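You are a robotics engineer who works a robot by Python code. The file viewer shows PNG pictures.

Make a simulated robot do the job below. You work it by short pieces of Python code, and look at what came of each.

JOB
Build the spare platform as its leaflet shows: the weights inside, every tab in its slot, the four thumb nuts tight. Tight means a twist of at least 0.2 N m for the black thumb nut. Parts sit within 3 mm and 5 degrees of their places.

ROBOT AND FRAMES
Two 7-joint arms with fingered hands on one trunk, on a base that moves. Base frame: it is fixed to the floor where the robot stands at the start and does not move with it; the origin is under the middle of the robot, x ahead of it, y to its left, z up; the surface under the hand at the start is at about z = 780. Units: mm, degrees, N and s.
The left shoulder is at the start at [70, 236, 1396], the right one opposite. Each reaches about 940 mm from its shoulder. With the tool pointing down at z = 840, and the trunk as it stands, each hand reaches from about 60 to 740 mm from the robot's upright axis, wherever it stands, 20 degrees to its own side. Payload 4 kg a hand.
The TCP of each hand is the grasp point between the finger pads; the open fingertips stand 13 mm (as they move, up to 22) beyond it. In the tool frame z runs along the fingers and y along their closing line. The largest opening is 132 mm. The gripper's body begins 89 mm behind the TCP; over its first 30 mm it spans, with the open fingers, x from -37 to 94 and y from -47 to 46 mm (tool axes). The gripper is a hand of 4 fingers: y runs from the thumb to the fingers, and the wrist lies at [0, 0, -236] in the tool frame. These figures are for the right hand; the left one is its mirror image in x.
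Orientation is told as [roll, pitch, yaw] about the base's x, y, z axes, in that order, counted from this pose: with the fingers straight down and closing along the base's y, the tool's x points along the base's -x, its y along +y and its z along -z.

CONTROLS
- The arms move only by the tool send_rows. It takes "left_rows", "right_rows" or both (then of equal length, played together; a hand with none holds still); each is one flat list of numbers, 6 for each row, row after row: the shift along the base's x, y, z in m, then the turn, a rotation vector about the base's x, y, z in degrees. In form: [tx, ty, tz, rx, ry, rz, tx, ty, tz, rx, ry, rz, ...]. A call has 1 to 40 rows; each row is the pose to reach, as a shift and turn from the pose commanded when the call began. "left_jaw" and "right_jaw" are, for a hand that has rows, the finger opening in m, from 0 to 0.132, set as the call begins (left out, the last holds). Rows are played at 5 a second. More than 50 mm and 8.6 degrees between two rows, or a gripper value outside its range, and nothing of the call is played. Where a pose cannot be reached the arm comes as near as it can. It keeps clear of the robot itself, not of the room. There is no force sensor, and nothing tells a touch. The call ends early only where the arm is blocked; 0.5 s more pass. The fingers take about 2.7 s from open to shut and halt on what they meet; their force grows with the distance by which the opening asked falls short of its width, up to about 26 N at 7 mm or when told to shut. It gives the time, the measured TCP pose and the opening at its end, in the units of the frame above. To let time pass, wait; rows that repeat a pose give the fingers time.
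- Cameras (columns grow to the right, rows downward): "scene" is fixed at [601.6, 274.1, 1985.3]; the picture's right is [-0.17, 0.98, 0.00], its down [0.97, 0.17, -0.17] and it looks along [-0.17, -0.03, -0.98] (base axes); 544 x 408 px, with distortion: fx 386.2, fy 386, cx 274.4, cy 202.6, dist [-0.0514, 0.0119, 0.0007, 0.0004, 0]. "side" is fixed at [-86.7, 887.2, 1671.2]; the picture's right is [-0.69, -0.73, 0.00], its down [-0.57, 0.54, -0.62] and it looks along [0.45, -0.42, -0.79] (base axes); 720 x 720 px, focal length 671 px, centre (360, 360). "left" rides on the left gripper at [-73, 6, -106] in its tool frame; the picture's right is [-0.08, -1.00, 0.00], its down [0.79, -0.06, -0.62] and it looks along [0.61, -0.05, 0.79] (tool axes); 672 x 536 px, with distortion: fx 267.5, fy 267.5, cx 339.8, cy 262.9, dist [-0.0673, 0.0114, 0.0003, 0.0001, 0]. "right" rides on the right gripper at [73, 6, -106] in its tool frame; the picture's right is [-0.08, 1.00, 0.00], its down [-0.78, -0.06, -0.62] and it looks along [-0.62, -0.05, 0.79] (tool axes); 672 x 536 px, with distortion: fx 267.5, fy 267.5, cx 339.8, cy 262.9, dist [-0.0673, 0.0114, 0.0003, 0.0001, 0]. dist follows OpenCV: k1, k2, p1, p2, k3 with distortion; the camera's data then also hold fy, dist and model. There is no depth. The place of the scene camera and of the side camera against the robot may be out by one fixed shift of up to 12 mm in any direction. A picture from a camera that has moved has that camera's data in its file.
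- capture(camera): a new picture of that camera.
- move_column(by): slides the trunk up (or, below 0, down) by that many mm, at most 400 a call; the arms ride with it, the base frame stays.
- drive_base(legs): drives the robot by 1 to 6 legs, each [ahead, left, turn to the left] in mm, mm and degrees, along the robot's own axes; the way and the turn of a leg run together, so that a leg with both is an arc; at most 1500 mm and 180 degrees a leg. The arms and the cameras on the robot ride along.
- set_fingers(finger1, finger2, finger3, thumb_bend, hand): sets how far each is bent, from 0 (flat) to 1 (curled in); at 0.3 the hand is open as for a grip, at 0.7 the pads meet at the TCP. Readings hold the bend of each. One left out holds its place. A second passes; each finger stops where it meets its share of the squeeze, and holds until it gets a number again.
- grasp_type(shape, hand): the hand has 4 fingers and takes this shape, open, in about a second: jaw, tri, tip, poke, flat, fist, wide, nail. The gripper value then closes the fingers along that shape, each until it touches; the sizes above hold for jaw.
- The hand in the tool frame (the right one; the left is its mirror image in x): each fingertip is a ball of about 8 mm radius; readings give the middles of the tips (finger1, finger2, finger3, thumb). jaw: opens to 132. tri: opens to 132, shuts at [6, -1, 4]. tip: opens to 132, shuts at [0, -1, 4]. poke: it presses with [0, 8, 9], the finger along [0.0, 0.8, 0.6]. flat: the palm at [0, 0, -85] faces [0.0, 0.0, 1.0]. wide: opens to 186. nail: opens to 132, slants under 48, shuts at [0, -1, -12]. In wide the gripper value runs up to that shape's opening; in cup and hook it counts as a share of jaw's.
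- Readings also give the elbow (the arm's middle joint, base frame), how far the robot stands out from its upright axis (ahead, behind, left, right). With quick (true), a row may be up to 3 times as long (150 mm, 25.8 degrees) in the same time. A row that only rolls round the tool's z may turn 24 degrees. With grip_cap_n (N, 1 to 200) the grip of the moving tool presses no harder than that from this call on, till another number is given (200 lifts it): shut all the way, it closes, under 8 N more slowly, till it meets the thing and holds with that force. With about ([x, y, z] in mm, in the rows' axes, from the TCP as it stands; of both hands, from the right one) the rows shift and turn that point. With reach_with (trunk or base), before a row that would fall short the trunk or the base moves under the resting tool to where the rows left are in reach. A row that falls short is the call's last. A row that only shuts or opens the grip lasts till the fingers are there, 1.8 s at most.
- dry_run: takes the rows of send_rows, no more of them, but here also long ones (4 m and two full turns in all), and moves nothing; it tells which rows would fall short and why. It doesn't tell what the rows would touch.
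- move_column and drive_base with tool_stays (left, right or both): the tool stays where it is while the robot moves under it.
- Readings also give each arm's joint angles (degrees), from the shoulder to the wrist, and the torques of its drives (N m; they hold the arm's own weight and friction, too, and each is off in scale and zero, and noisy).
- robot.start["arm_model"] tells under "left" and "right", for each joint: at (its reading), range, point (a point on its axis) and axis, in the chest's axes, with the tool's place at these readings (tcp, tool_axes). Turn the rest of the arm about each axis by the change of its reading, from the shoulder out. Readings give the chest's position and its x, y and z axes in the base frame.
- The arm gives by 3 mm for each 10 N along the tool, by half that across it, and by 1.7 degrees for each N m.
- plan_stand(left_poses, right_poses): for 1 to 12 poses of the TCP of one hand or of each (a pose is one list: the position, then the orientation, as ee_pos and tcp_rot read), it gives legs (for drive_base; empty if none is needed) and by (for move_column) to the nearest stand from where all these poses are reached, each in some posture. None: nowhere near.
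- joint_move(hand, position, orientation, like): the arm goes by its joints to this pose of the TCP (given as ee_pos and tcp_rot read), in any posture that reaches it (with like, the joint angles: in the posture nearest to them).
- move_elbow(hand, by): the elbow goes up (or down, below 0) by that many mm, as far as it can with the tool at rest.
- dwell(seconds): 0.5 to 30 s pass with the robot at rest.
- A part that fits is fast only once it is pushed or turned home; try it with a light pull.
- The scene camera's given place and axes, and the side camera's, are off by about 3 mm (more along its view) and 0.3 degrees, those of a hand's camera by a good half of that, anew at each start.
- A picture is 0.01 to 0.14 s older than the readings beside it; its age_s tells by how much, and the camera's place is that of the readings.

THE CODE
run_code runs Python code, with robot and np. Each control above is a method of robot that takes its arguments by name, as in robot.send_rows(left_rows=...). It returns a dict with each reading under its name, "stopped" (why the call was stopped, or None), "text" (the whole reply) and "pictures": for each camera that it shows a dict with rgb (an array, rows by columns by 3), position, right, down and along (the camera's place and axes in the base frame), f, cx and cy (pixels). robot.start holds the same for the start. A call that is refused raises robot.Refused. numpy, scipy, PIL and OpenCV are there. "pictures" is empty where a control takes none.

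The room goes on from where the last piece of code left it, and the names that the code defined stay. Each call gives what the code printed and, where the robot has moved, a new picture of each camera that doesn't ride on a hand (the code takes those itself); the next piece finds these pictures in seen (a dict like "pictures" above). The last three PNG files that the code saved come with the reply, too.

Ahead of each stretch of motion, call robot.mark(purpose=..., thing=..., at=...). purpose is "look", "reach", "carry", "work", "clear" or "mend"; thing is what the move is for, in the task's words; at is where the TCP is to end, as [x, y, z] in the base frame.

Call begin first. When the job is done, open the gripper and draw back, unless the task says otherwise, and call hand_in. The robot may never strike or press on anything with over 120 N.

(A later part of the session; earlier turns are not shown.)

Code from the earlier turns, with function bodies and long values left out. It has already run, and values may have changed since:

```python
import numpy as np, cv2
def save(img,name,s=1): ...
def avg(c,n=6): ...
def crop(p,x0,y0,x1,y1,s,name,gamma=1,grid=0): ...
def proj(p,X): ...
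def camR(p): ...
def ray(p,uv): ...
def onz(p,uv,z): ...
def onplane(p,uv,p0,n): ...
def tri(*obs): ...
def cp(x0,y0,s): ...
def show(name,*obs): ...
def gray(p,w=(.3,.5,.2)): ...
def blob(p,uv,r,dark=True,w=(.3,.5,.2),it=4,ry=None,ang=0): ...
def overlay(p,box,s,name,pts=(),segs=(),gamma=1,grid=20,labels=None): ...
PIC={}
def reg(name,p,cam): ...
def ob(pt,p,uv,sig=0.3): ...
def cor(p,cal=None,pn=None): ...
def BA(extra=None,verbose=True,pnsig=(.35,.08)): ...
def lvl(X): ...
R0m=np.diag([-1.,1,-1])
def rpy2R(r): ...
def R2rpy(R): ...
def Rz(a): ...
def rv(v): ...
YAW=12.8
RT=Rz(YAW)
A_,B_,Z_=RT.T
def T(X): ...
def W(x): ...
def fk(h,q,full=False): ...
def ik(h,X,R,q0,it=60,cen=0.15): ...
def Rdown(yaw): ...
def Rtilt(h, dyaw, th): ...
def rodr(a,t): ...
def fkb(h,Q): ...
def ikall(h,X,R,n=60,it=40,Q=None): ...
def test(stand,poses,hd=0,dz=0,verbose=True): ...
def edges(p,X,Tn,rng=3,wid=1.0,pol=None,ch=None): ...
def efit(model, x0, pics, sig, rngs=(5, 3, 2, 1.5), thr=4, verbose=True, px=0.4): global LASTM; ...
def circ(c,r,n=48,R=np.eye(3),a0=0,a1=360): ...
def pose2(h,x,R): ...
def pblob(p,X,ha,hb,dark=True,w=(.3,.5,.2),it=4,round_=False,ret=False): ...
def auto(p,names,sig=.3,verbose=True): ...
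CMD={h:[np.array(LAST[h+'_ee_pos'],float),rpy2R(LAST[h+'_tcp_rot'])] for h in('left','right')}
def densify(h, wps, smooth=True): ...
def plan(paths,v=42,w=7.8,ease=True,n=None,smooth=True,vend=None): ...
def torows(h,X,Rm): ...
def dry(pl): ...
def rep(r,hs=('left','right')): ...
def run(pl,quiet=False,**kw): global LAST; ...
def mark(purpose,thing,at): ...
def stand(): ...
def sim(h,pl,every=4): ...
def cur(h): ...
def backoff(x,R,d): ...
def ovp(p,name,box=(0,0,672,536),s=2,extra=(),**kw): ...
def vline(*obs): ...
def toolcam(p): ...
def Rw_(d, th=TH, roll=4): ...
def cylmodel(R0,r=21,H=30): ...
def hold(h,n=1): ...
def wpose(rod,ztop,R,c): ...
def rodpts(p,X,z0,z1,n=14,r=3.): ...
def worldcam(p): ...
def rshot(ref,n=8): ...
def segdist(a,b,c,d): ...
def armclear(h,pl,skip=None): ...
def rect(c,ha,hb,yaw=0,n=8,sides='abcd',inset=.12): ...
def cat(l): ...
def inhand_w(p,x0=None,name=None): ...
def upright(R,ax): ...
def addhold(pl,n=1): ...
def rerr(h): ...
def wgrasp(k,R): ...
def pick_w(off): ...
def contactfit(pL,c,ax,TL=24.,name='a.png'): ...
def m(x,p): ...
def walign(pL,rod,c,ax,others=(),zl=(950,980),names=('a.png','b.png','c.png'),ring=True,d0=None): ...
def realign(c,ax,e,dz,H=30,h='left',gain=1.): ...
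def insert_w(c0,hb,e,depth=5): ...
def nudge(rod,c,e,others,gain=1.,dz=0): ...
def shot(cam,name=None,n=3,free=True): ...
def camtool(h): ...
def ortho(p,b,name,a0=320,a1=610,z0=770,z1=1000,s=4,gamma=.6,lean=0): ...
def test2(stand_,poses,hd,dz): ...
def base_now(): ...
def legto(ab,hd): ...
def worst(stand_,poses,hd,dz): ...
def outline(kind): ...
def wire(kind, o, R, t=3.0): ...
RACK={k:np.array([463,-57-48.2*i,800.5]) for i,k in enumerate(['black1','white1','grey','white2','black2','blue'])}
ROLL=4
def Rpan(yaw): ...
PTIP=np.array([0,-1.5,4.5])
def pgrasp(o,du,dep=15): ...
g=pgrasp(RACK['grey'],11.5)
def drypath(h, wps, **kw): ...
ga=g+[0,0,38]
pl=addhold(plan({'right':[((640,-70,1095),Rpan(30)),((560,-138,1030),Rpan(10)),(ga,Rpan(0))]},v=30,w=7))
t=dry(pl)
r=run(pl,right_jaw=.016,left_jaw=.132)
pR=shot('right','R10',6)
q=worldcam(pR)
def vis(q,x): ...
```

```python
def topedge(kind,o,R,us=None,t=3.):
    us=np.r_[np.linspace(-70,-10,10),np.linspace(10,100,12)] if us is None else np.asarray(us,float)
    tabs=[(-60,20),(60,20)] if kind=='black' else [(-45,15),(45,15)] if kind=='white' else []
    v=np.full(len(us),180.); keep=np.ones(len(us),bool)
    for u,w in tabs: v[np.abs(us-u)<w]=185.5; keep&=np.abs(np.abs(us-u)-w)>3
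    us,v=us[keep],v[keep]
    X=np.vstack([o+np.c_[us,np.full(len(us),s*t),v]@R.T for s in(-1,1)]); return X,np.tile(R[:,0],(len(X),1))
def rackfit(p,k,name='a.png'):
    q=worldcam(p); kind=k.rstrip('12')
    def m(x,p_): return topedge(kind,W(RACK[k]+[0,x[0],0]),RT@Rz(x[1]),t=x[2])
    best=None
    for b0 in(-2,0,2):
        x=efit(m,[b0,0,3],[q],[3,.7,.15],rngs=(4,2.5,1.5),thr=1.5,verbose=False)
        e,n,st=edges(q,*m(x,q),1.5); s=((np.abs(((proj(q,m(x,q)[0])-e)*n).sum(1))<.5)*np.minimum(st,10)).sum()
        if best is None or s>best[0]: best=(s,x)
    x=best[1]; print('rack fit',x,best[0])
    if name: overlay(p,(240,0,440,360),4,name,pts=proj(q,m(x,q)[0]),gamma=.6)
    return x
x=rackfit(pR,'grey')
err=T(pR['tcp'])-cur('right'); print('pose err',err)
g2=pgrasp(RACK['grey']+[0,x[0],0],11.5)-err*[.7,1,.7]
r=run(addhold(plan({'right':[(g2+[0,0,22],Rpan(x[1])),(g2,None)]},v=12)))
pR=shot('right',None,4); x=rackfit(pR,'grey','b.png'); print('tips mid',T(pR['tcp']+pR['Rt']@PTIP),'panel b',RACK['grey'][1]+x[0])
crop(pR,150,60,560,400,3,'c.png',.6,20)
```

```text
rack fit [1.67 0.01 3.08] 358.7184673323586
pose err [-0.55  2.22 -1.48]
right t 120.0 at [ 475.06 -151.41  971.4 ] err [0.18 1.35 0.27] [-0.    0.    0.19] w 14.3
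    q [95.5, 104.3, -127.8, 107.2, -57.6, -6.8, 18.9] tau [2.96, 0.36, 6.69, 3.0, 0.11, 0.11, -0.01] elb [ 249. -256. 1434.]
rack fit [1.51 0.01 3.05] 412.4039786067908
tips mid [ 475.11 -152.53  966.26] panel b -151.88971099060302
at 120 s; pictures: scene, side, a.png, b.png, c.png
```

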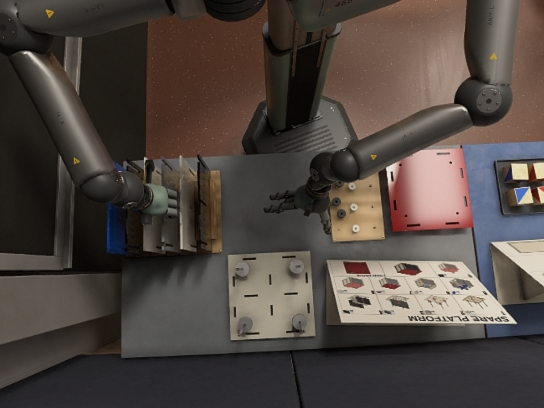

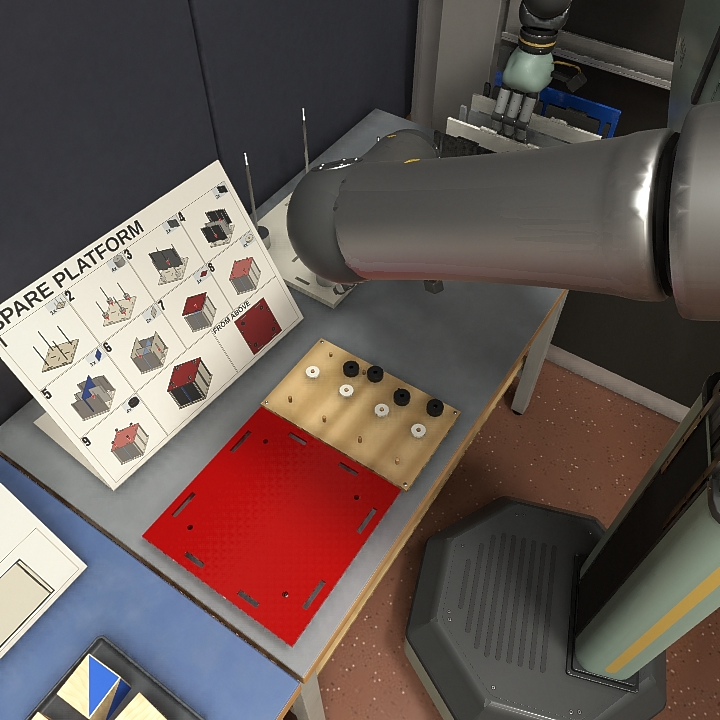

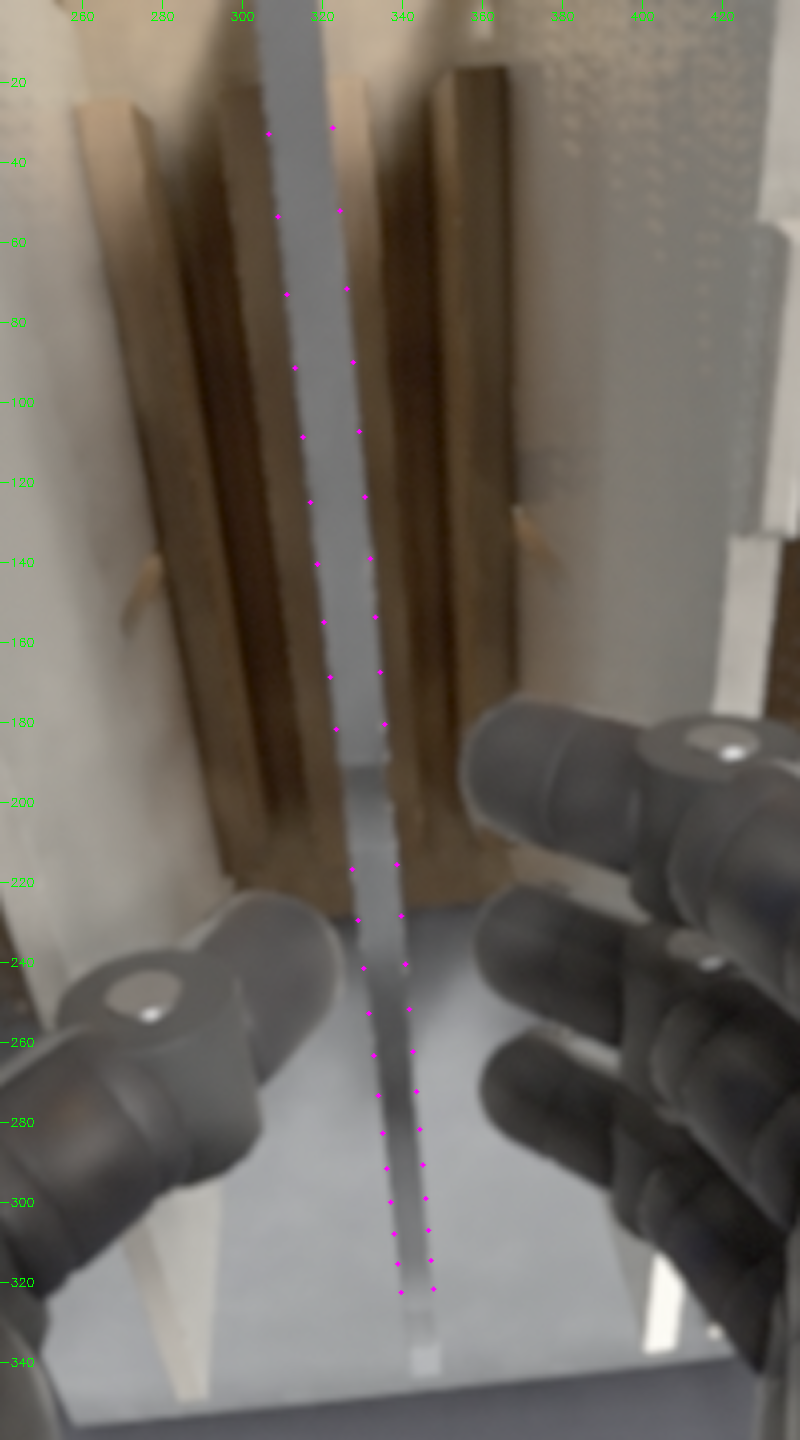

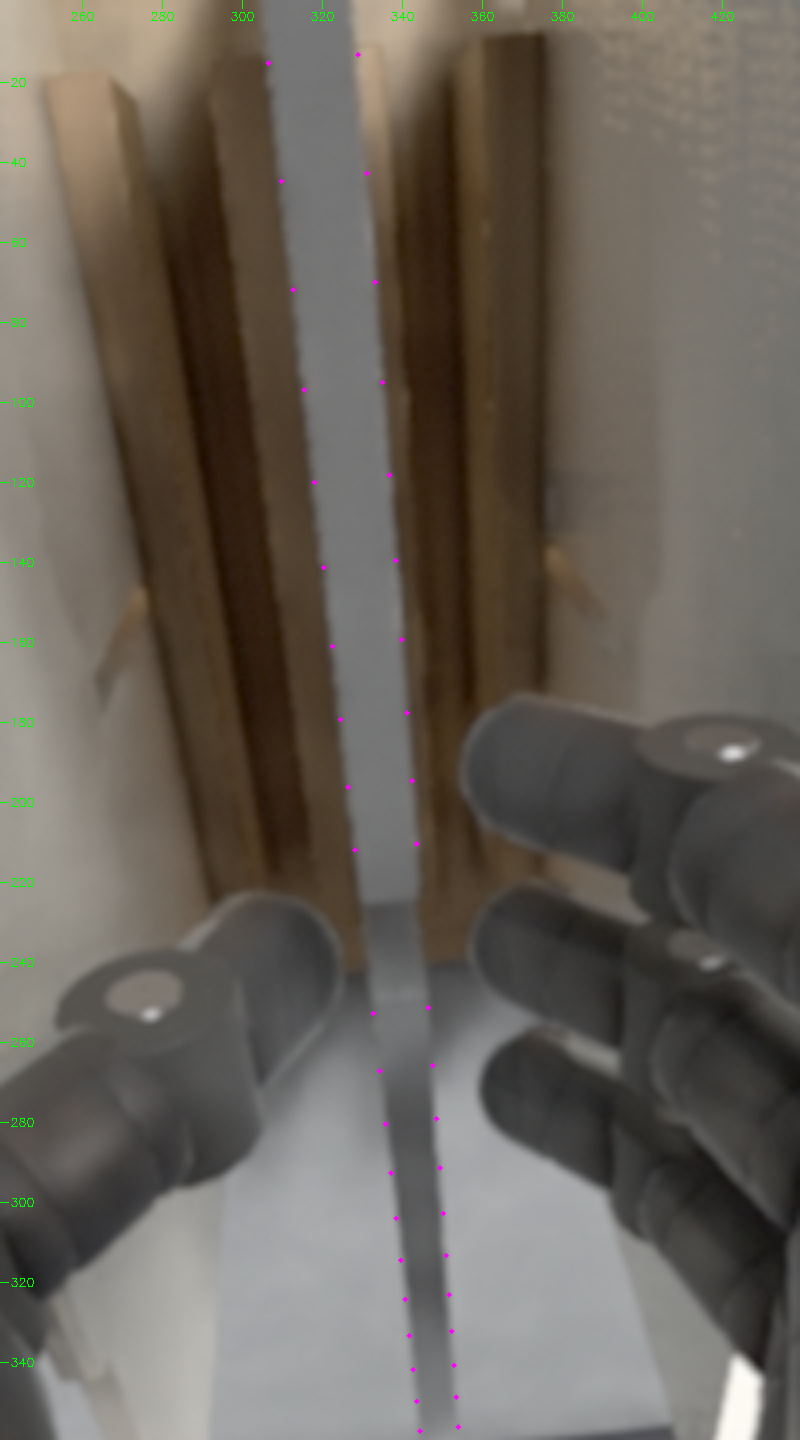

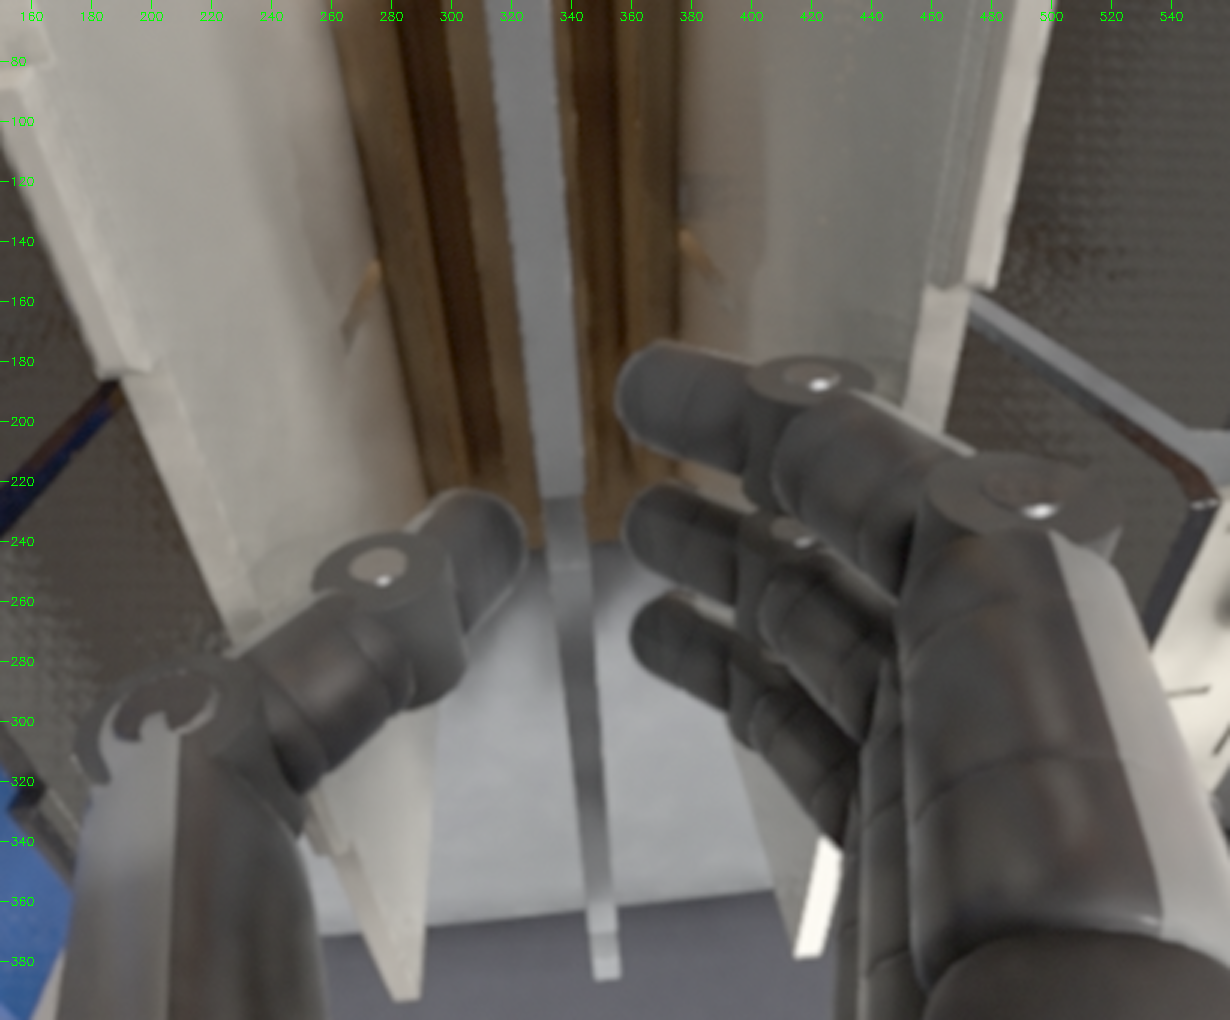

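```python
mark('carry','grey panel',(726,128,963))
r=run(plan({'right':[(cur('right')+[0,-.8,0],None)]},n=1),right_jaw=0.0); print(r['right_fingertips'])
pR=shot('right',None,4); x=rackfit(pR,'grey',None)
X=CMD['right'][0]+np.outer([2,7,16,28,42,52,56],Z_)
r=run({'right':(X,np.array([CMD['right'][1]]*len(X)))}); print(r['right_fingertips'])
pR=shot('right',None,4); pS=shot('scene'); pL=shot('left')
crop(pR,150,0,560,430,3,'a.png',.6,20); crop(pS,90,130,250,280,7,'b.png',.6,20)
```

```text
right t 121.7 at [ 474.92 -151.58  971.3 ] err [0.03 1.98 0.17] [-0.    0.    0.19] w 1.9
    q [95.4, 104.4, -127.7, 107.3, -57.5, -6.8, 18.9] tau [3.92, 0.19, 7.38, 3.31, -0.01, 0.06, 0.06] elb [ 247. -256. 1435.]
[[23.1, 7.1, 5.1], [-0.1, 7.6, 5.0], [-23.6, 6.9, 4.5], [0.0, -10.7, 2.8]]
rack fit [1.8  0.01 3.07] 429.6844331076112
right t 124.3 at [ 473.28 -151.11 1026.7 ] err [-1.6   2.45 -0.43] [ 0.   -0.1   0.19] w 2.4
    q [95.2, 109.3, -115.8, 112.5, -69.6, -5.8, 20.6] tau [2.76, -0.59, 7.92, 3.58, 0.12, 0.07, 0.03] elb [ 217. -260. 1437.]
[[23.1, 7.1, 5.1], [-0.1, 7.6, 5.0], [-23.6, 6.9, 4.5], [-0.2, -9.8, 2.8]]
at 124 s; pictures: scene, side, a.png, b.png
```

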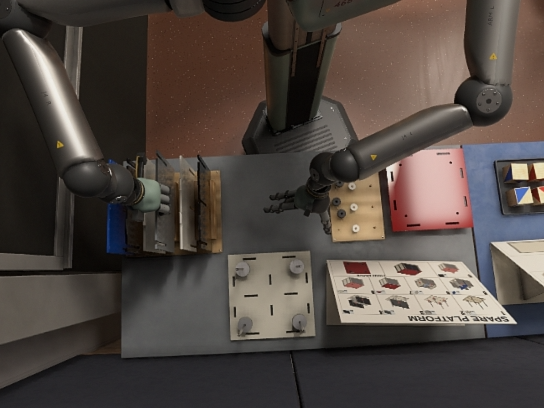

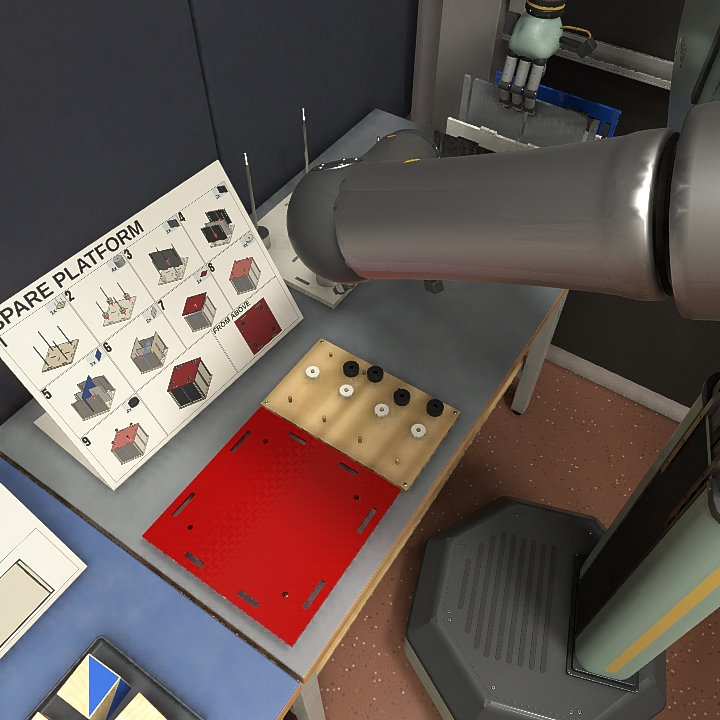

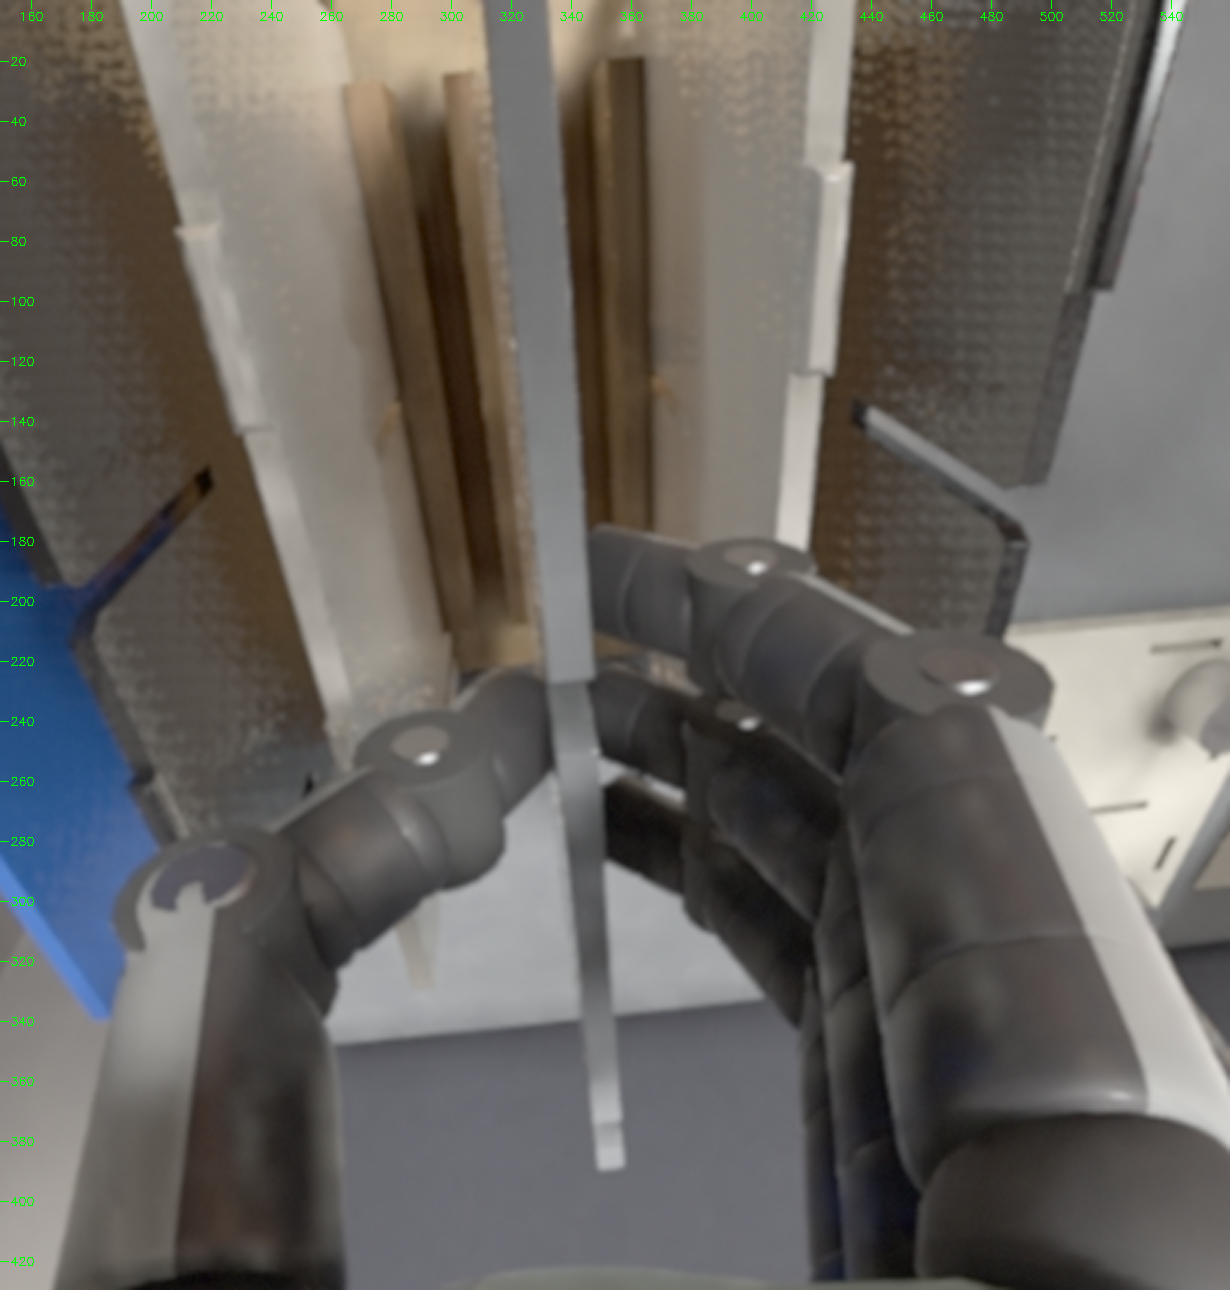

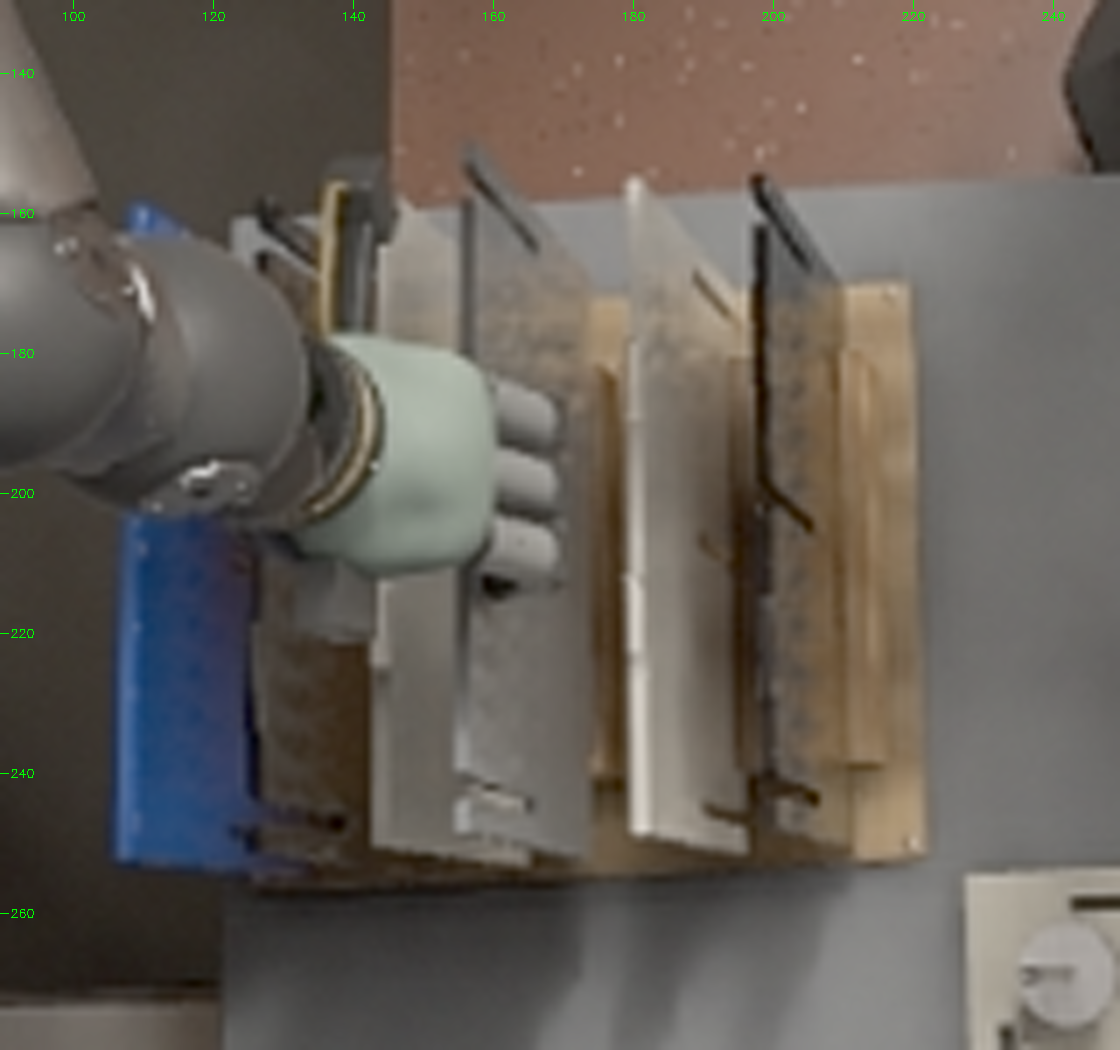

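```python
def crossedges(kind,o,R,t=3.):
    if kind in('black','grey'): l=[(-5.3,180),(5.3,180),(115.3,180),(125,180)]
    else: l=[(125,180)]
    if kind=='black': l+=[(-40,185.5),(40,185.5),(80,185.5)]
    if kind=='white': l+=[(-30,185.5),(30,185.5),(60,185.5),(-60,185.5)]
    X=np.array([[u,y,v] for u,v in l for y in(-1.3,0,1.3)]); return o+X@R.T,np.tile(R[:,1],(len(X),1))
def ppose(x,o0,R0):
    # x: shift (u,n,v) of the top middle, turn about u,n,v in degrees
    R=R0@rv(x[3:6]); return o0+R0@(x[:3]+[0,0,180])-180*R[:,2],R
def inhand_p(p,kind,o0,R0,name='a.png',sig=(3,2,2,.01,1.5,1)):
    tq=toolcam(p)
    def m(x,p_):
        o,R=ppose(x,o0,R0); return cat([topedge(kind,o,R,np.r_[np.linspace(-62,-10,12),np.linspace(10,100,14),120],t=x[6]),crossedges(kind,o,R)])
    x=efit(m,[0,0,0,0,0,0,3.05],[tq],list(sig)+[.04],rngs=(4,2.5,1.5),thr=1.5)
    if name: overlay(p,(270,0,400,410),4,name,pts=proj(tq,m(x,tq)[0]),gamma=.6)
    return ppose(x,o0,R0)
pG=[p for p in PIC.values() if p['cam']=='right'][-2]
oT=(W(RACK['grey']+[0,1.8,0])-pG['tcp'])@pG['Rt']; RT_=pG['Rt'].T@RT
o1,R1_=inhand_p(pG,'grey',oT,RT_,None)
oH,RH=inhand_p(pR,'grey',o1,R1_)
print(oH,T(pR['Rt']@RH).round(3))
PC=np.array([726.,117.3,793.6])
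def ppl(target,yaw,oH,RH,tilt=0):
    # hand pose that puts the shoulder middle at target, the panel along table heading yaw
    Rp_=Rz(YAW+yaw)@rv([tilt,0,0]); R=Rp_@RH.T
    return np.asarray(target,float)-T(R@oH),R
pre,Rp=ppl(PC+[0,0,12+15],90,oH,RH); print(pre,R2rpy(Rp))
wps=[((590,-153,1095),None),((690,-140,1195),Rpan(8)),((725,-10,1205),Rpan(55)),((pre[0],pre[1],1195),Rp),(pre+[0,0,100],Rp),(pre,Rp)]
print(drypath('right',wps)); pl=plan({'right':wps},v=36,w=7); print(len(pl['right'][0])); sim('right',pl,3)
```

```text
fit [-1.54 -0.01  0.95 -0.    0.89  0.01  3.06] +- [1.17 0.04 1.09 0.01 0.42 0.04 0.03] n [62] med px 0.16
fit [ 1.66  0.62 -0.36 -0.    0.16 -0.2   3.05] +- [1.13 0.06 1.22 0.01 0.44 0.05 0.03] n [61] med px 0.19
[ 15.18 -11.32 169.29] [[ 0.9  -0.43  0.02]
 [ 0.43  0.9   0.  ]
 [-0.02  0.01  1.  ]]
[726.52 129.33 990.52] [  4.03  -1.06 103.2 ]
every row is in reach
28
0 [ 487. -154. 1033.] [  96.  106. -115.  109.  -70.   -4.   21.] 0.0 elb [ 234. -259. 1438.]
3 [ 570. -154. 1081.] [  99.   95. -110.   97.  -78.    1.   21.] 0.0 elb [ 301. -244. 1447.]
6 [ 647. -151. 1150.] [ 106.   83. -107.   80.  -84.    6.   13.] 40.3 elb [ 369. -213. 1469.]
9 [ 695. -125. 1198.] [ 122.   70. -128.   71.  -84.   16.    1.] 27.8 elb [ 417. -172. 1520.]
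12 [ 710.  -71. 1203.] [ 122.   62. -132.   72.  -83.   21.  -11.] 0.0 elb [ 442. -141. 1539.]
15 [ 726.   -6. 1205.] [ 120.   54. -132.   73.  -81.   25.  -24.] 0.0 elb [ 469. -101. 1552.]
18 [ 728.   91. 1202.] [ 117.   44. -129.   75.  -77.   27.  -31.] 0.0 elb [ 495.  -49. 1561.]
21 [ 727.  129. 1164.] [ 112.   40. -130.   76.  -72.   26.  -39.] 0.0 elb [ 509.  -24. 1548.]
24 [ 727.  129. 1060.] [ 101.   39. -130.   72.  -62.   22.  -37.] 0.0 elb [ 523.  -12. 1493.]
27 [727. 129. 991.] [  92.   36. -131.   66.  -56.   21.  -38.] 0.0 elb [ 529.    5. 1450.]
at 124 s; pictures: scene, side, a.png
```

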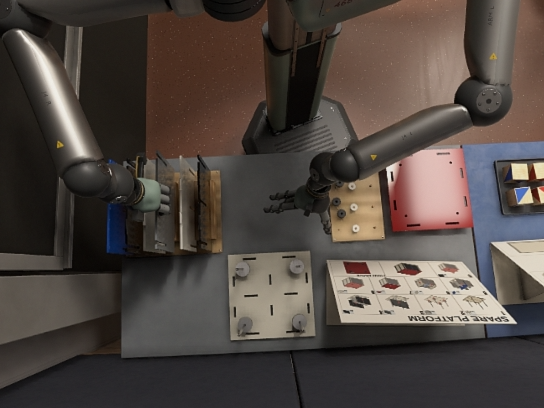

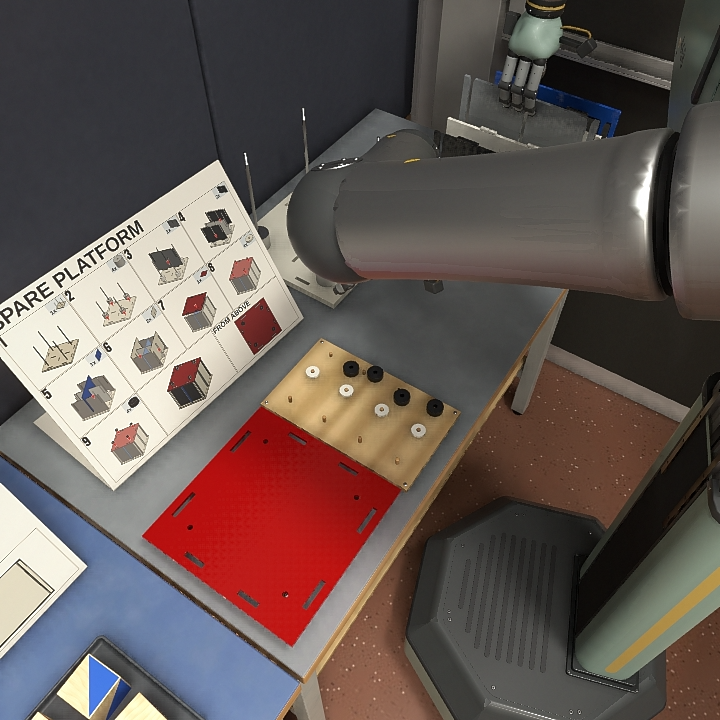

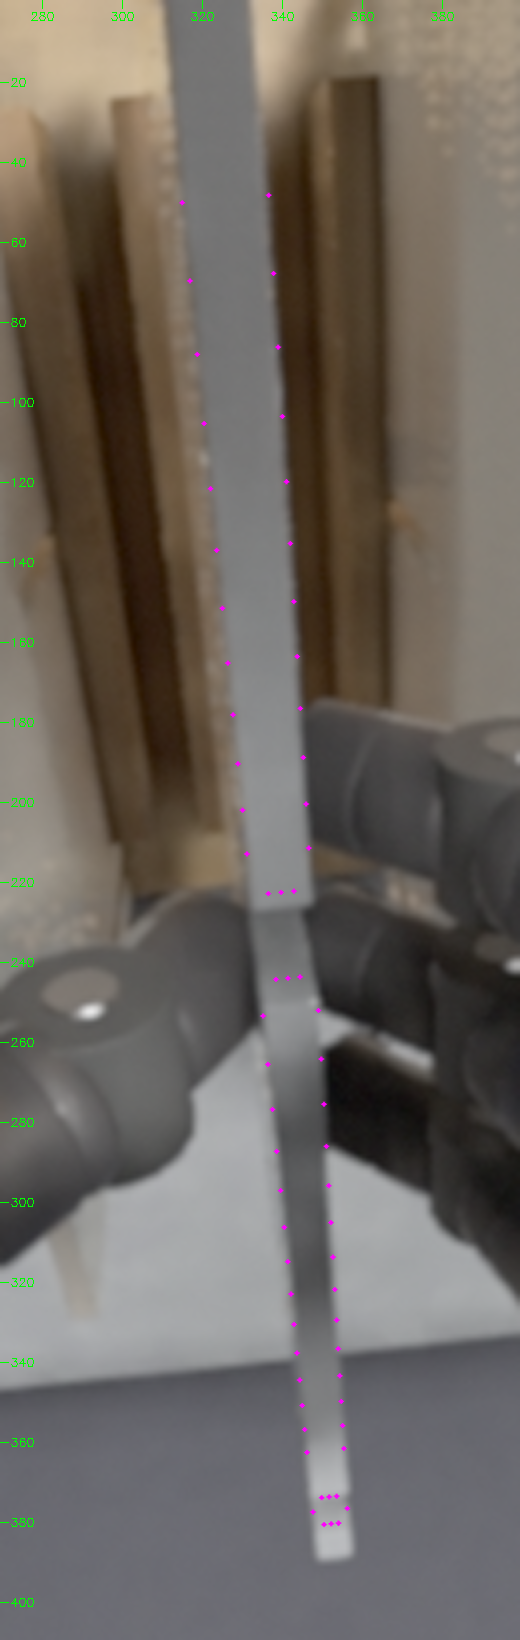

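```python
def crossedges(kind,o,R,t=3.):
    if kind in('black','grey'): l=[(-5.3,180),(5.3,180),(104.7,180),(115.3,180),(125,180)]
    else: l=[(125,180)]
    if kind=='black': l+=[(-40,185.5),(40,185.5),(80,185.5)]
    if kind=='white': l+=[(-30,185.5),(30,185.5),(60,185.5),(-60,185.5)]
    X=np.array([[u,y,v] for u,v in l for y in(-1.3,0,1.3)]); return o+X@R.T,np.tile(R[:,1],(len(X),1))
def score(q,X,Tn,tol=.7):
    e,n,st=edges(q,X,Tn,1.5); return ((np.abs(((proj(q,X)-e)*n).sum(1))<tol)*np.minimum(st,8)).sum()
def inhand_p(p,kind,o0,R0,name='a.png',sig=(3,2,2,.01,1.5,1),search=True):
    tq=toolcam(p)
    def m(x,p_):
        o,R=ppose(x,o0,R0); return cat([topedge(kind,o,R,np.r_[np.linspace(-62,-10,12),np.linspace(10,100,14),120],t=x[6]),crossedges(kind,o,R)])
    xi=np.array([0,0,0,0,0,0,3.05])
    if search:
        xi=efit(lambda x,p_:topedge(kind,*ppose(x,o0,R0),t=x[6]),xi,[tq],[.01,2,.01,.01,.01,1,.1],rngs=(4,2),thr=1.5,verbose=False)
        best=(-1,)
        for du in np.arange(-5,5.1,.5):
            for dp in np.arange(-3,3.1,.4):
                x=xi+[du,0,0,0,dp,0,0]; s=score(tq,*crossedges(kind,*ppose(x,o0,R0)),1.)-.3*abs(du)-.5*abs(dp)
                if s>best[0]: best=(s,x)
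        xi=best[1]; xi[6]=3.05
    x=efit(m,xi,[tq],list(sig)+[.04],rngs=(2,1.5,1.5),thr=1.5)
    if name: overlay(p,(270,0,400,410),4,name,pts=proj(tq,m(x,tq)[0]),gamma=.6)
    return ppose(x,o0,R0)
o1,R1_=inhand_p(pG,'grey',oT,RT_,'b.png'); print('in rack',T(pG['tcp']+pG['Rt']@(o1+180*R1_[:,2])))
oH,RH=inhand_p(pR,'grey',o1,R1_)
print(oH,T((pR['Rt']@RH).T).T.round(3))
```

```text
fit [ 1.34 -0.03  1.98 -0.   -0.82 -0.01  3.05] +- [0.69 0.04 1.1  0.01 0.37 0.04 0.04] n [69] med px 0.18
in rack [ 464.34 -151.63  982.48]
fit [ 0.75  0.69 -1.52 -0.   -0.68 -0.27  3.03] +- [0.77 0.06 1.3  0.01 0.45 0.05 0.04] n [67] med px 0.1
[  5.18 -11.33 169.36] [[ 1.    0.01 -0.03]
 [-0.01  1.   -0.  ]
 [ 0.03  0.    1.  ]]
at 124 s; pictures: b.png, a.png
```

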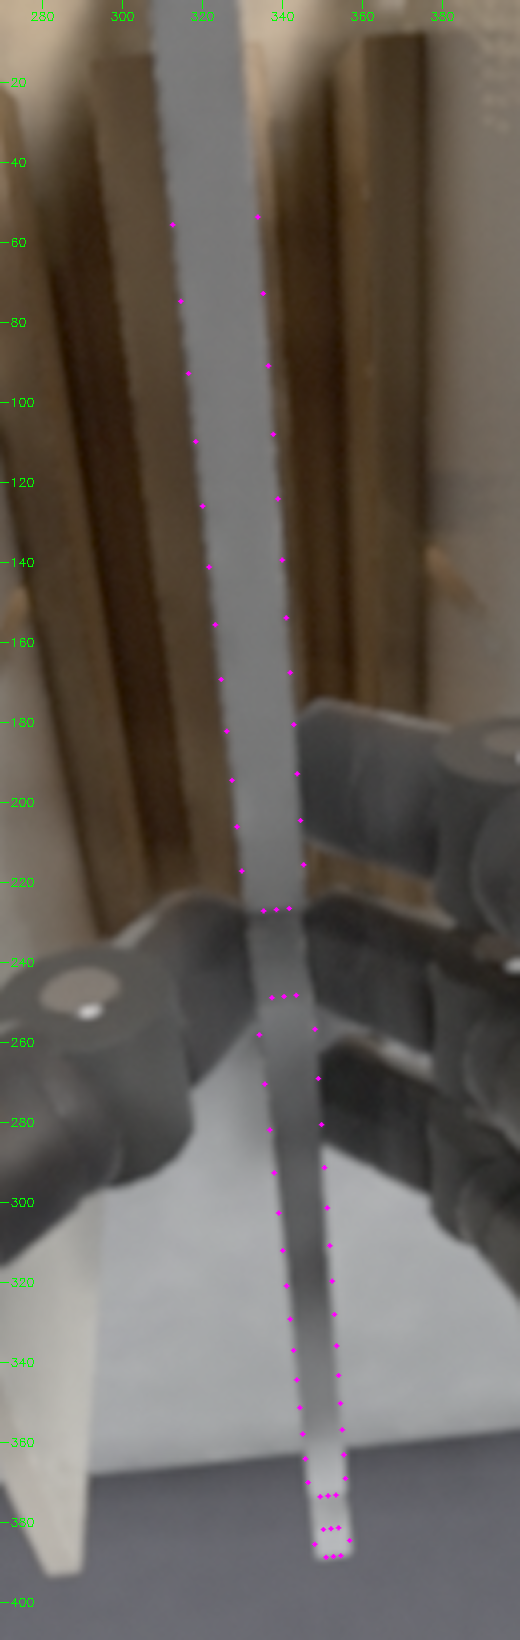

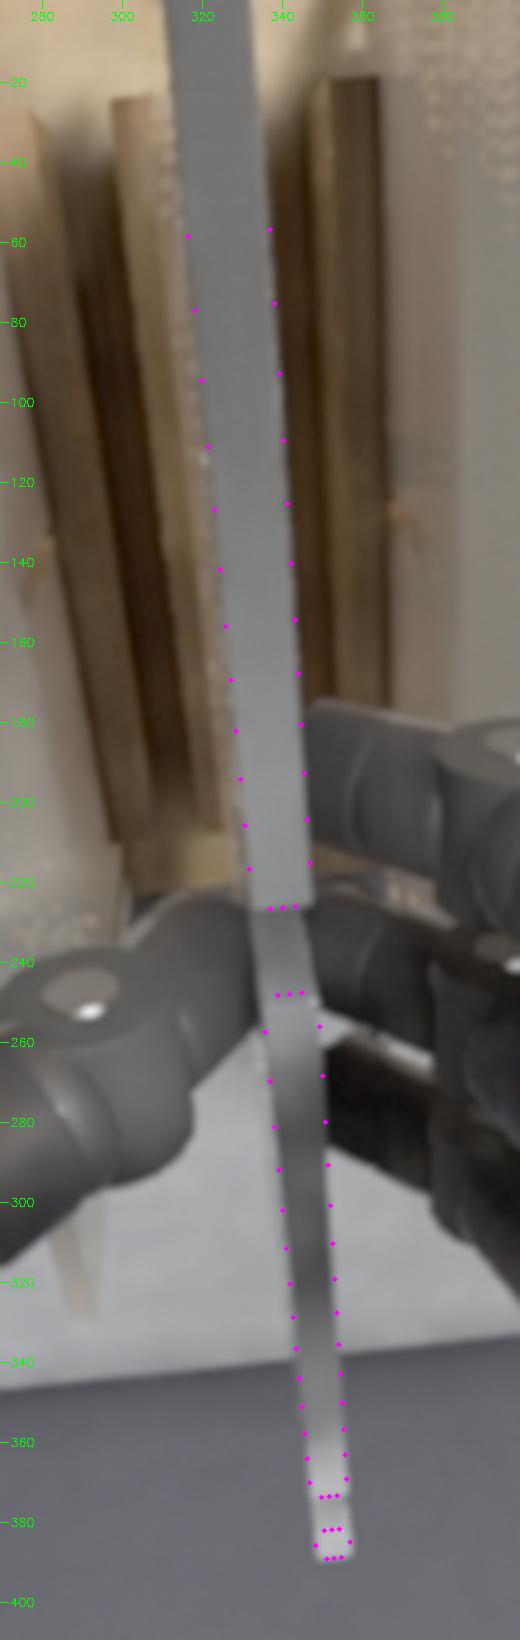

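```python
oH,RH=inhand_p(pR,'grey',*ppose(np.array([2,0,2,0,0,0]),oT,RT_),name=None,sig=(3,2,2,.01,.15,1),search=False); print(oH)
pre,Rp=ppl(PC+[0,0,12+20],90,oH,RH); print(pre,R2rpy(Rp))
wps=[((590,-153,1095),None),((690,-140,1195),Rpan(8)),((725,-10,1205),Rpan(55)),((pre[0],pre[1],1195),Rp),(pre+[0,0,100],Rp),(pre,Rp)]
pl=addhold(plan({'right':wps},v=33,w=6.5)); t=dry(pl); assert t.startswith('every'),t
r=run(pl); print(r['chest position'])
pR=shot('right',None,4); pL=shot('left',None,4); pS=shot('scene')
o=pR['tcp']+pR['Rt']@oH; R=pR['Rt']@RH; q=worldcam(pL)
overlay(pL,(180,160,500,440),4,'a.png',segs=[proj(q,w) for w in wire('grey',o,R)],gamma=.7)
crop(pL,220,200,440,320,7,'b.png',.7,20); ovp(pR,'c.png',gamma=.8)
```

```text
fit [-2.25  0.52  2.47 -0.   -0.1  -0.23  2.91] +- [0.4  0.04 0.62 0.01 0.19 0.04 0.04] n [69] med px 0.17
[ 11.93 -11.15 165.42]
[726.42 129.49 991.37] [  4.04   0.09 103.24]
right t 131.6 at [725.93 130.41 990.3 ] err [-0.49  0.92 -1.07] [-0.11  0.06 -0.34] w 1.8
    q [90.0, 38.4, -123.0, 67.0, -61.7, 15.2, -39.8] tau [22.54, 1.83, 6.49, -0.09, -0.11, 0.03, 0.11] elb [ 526.   -3. 1439.]
[-8.7, 293.4, 1456.3]
at 132 s; pictures: scene, side, a.png, b.png, c.png
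```

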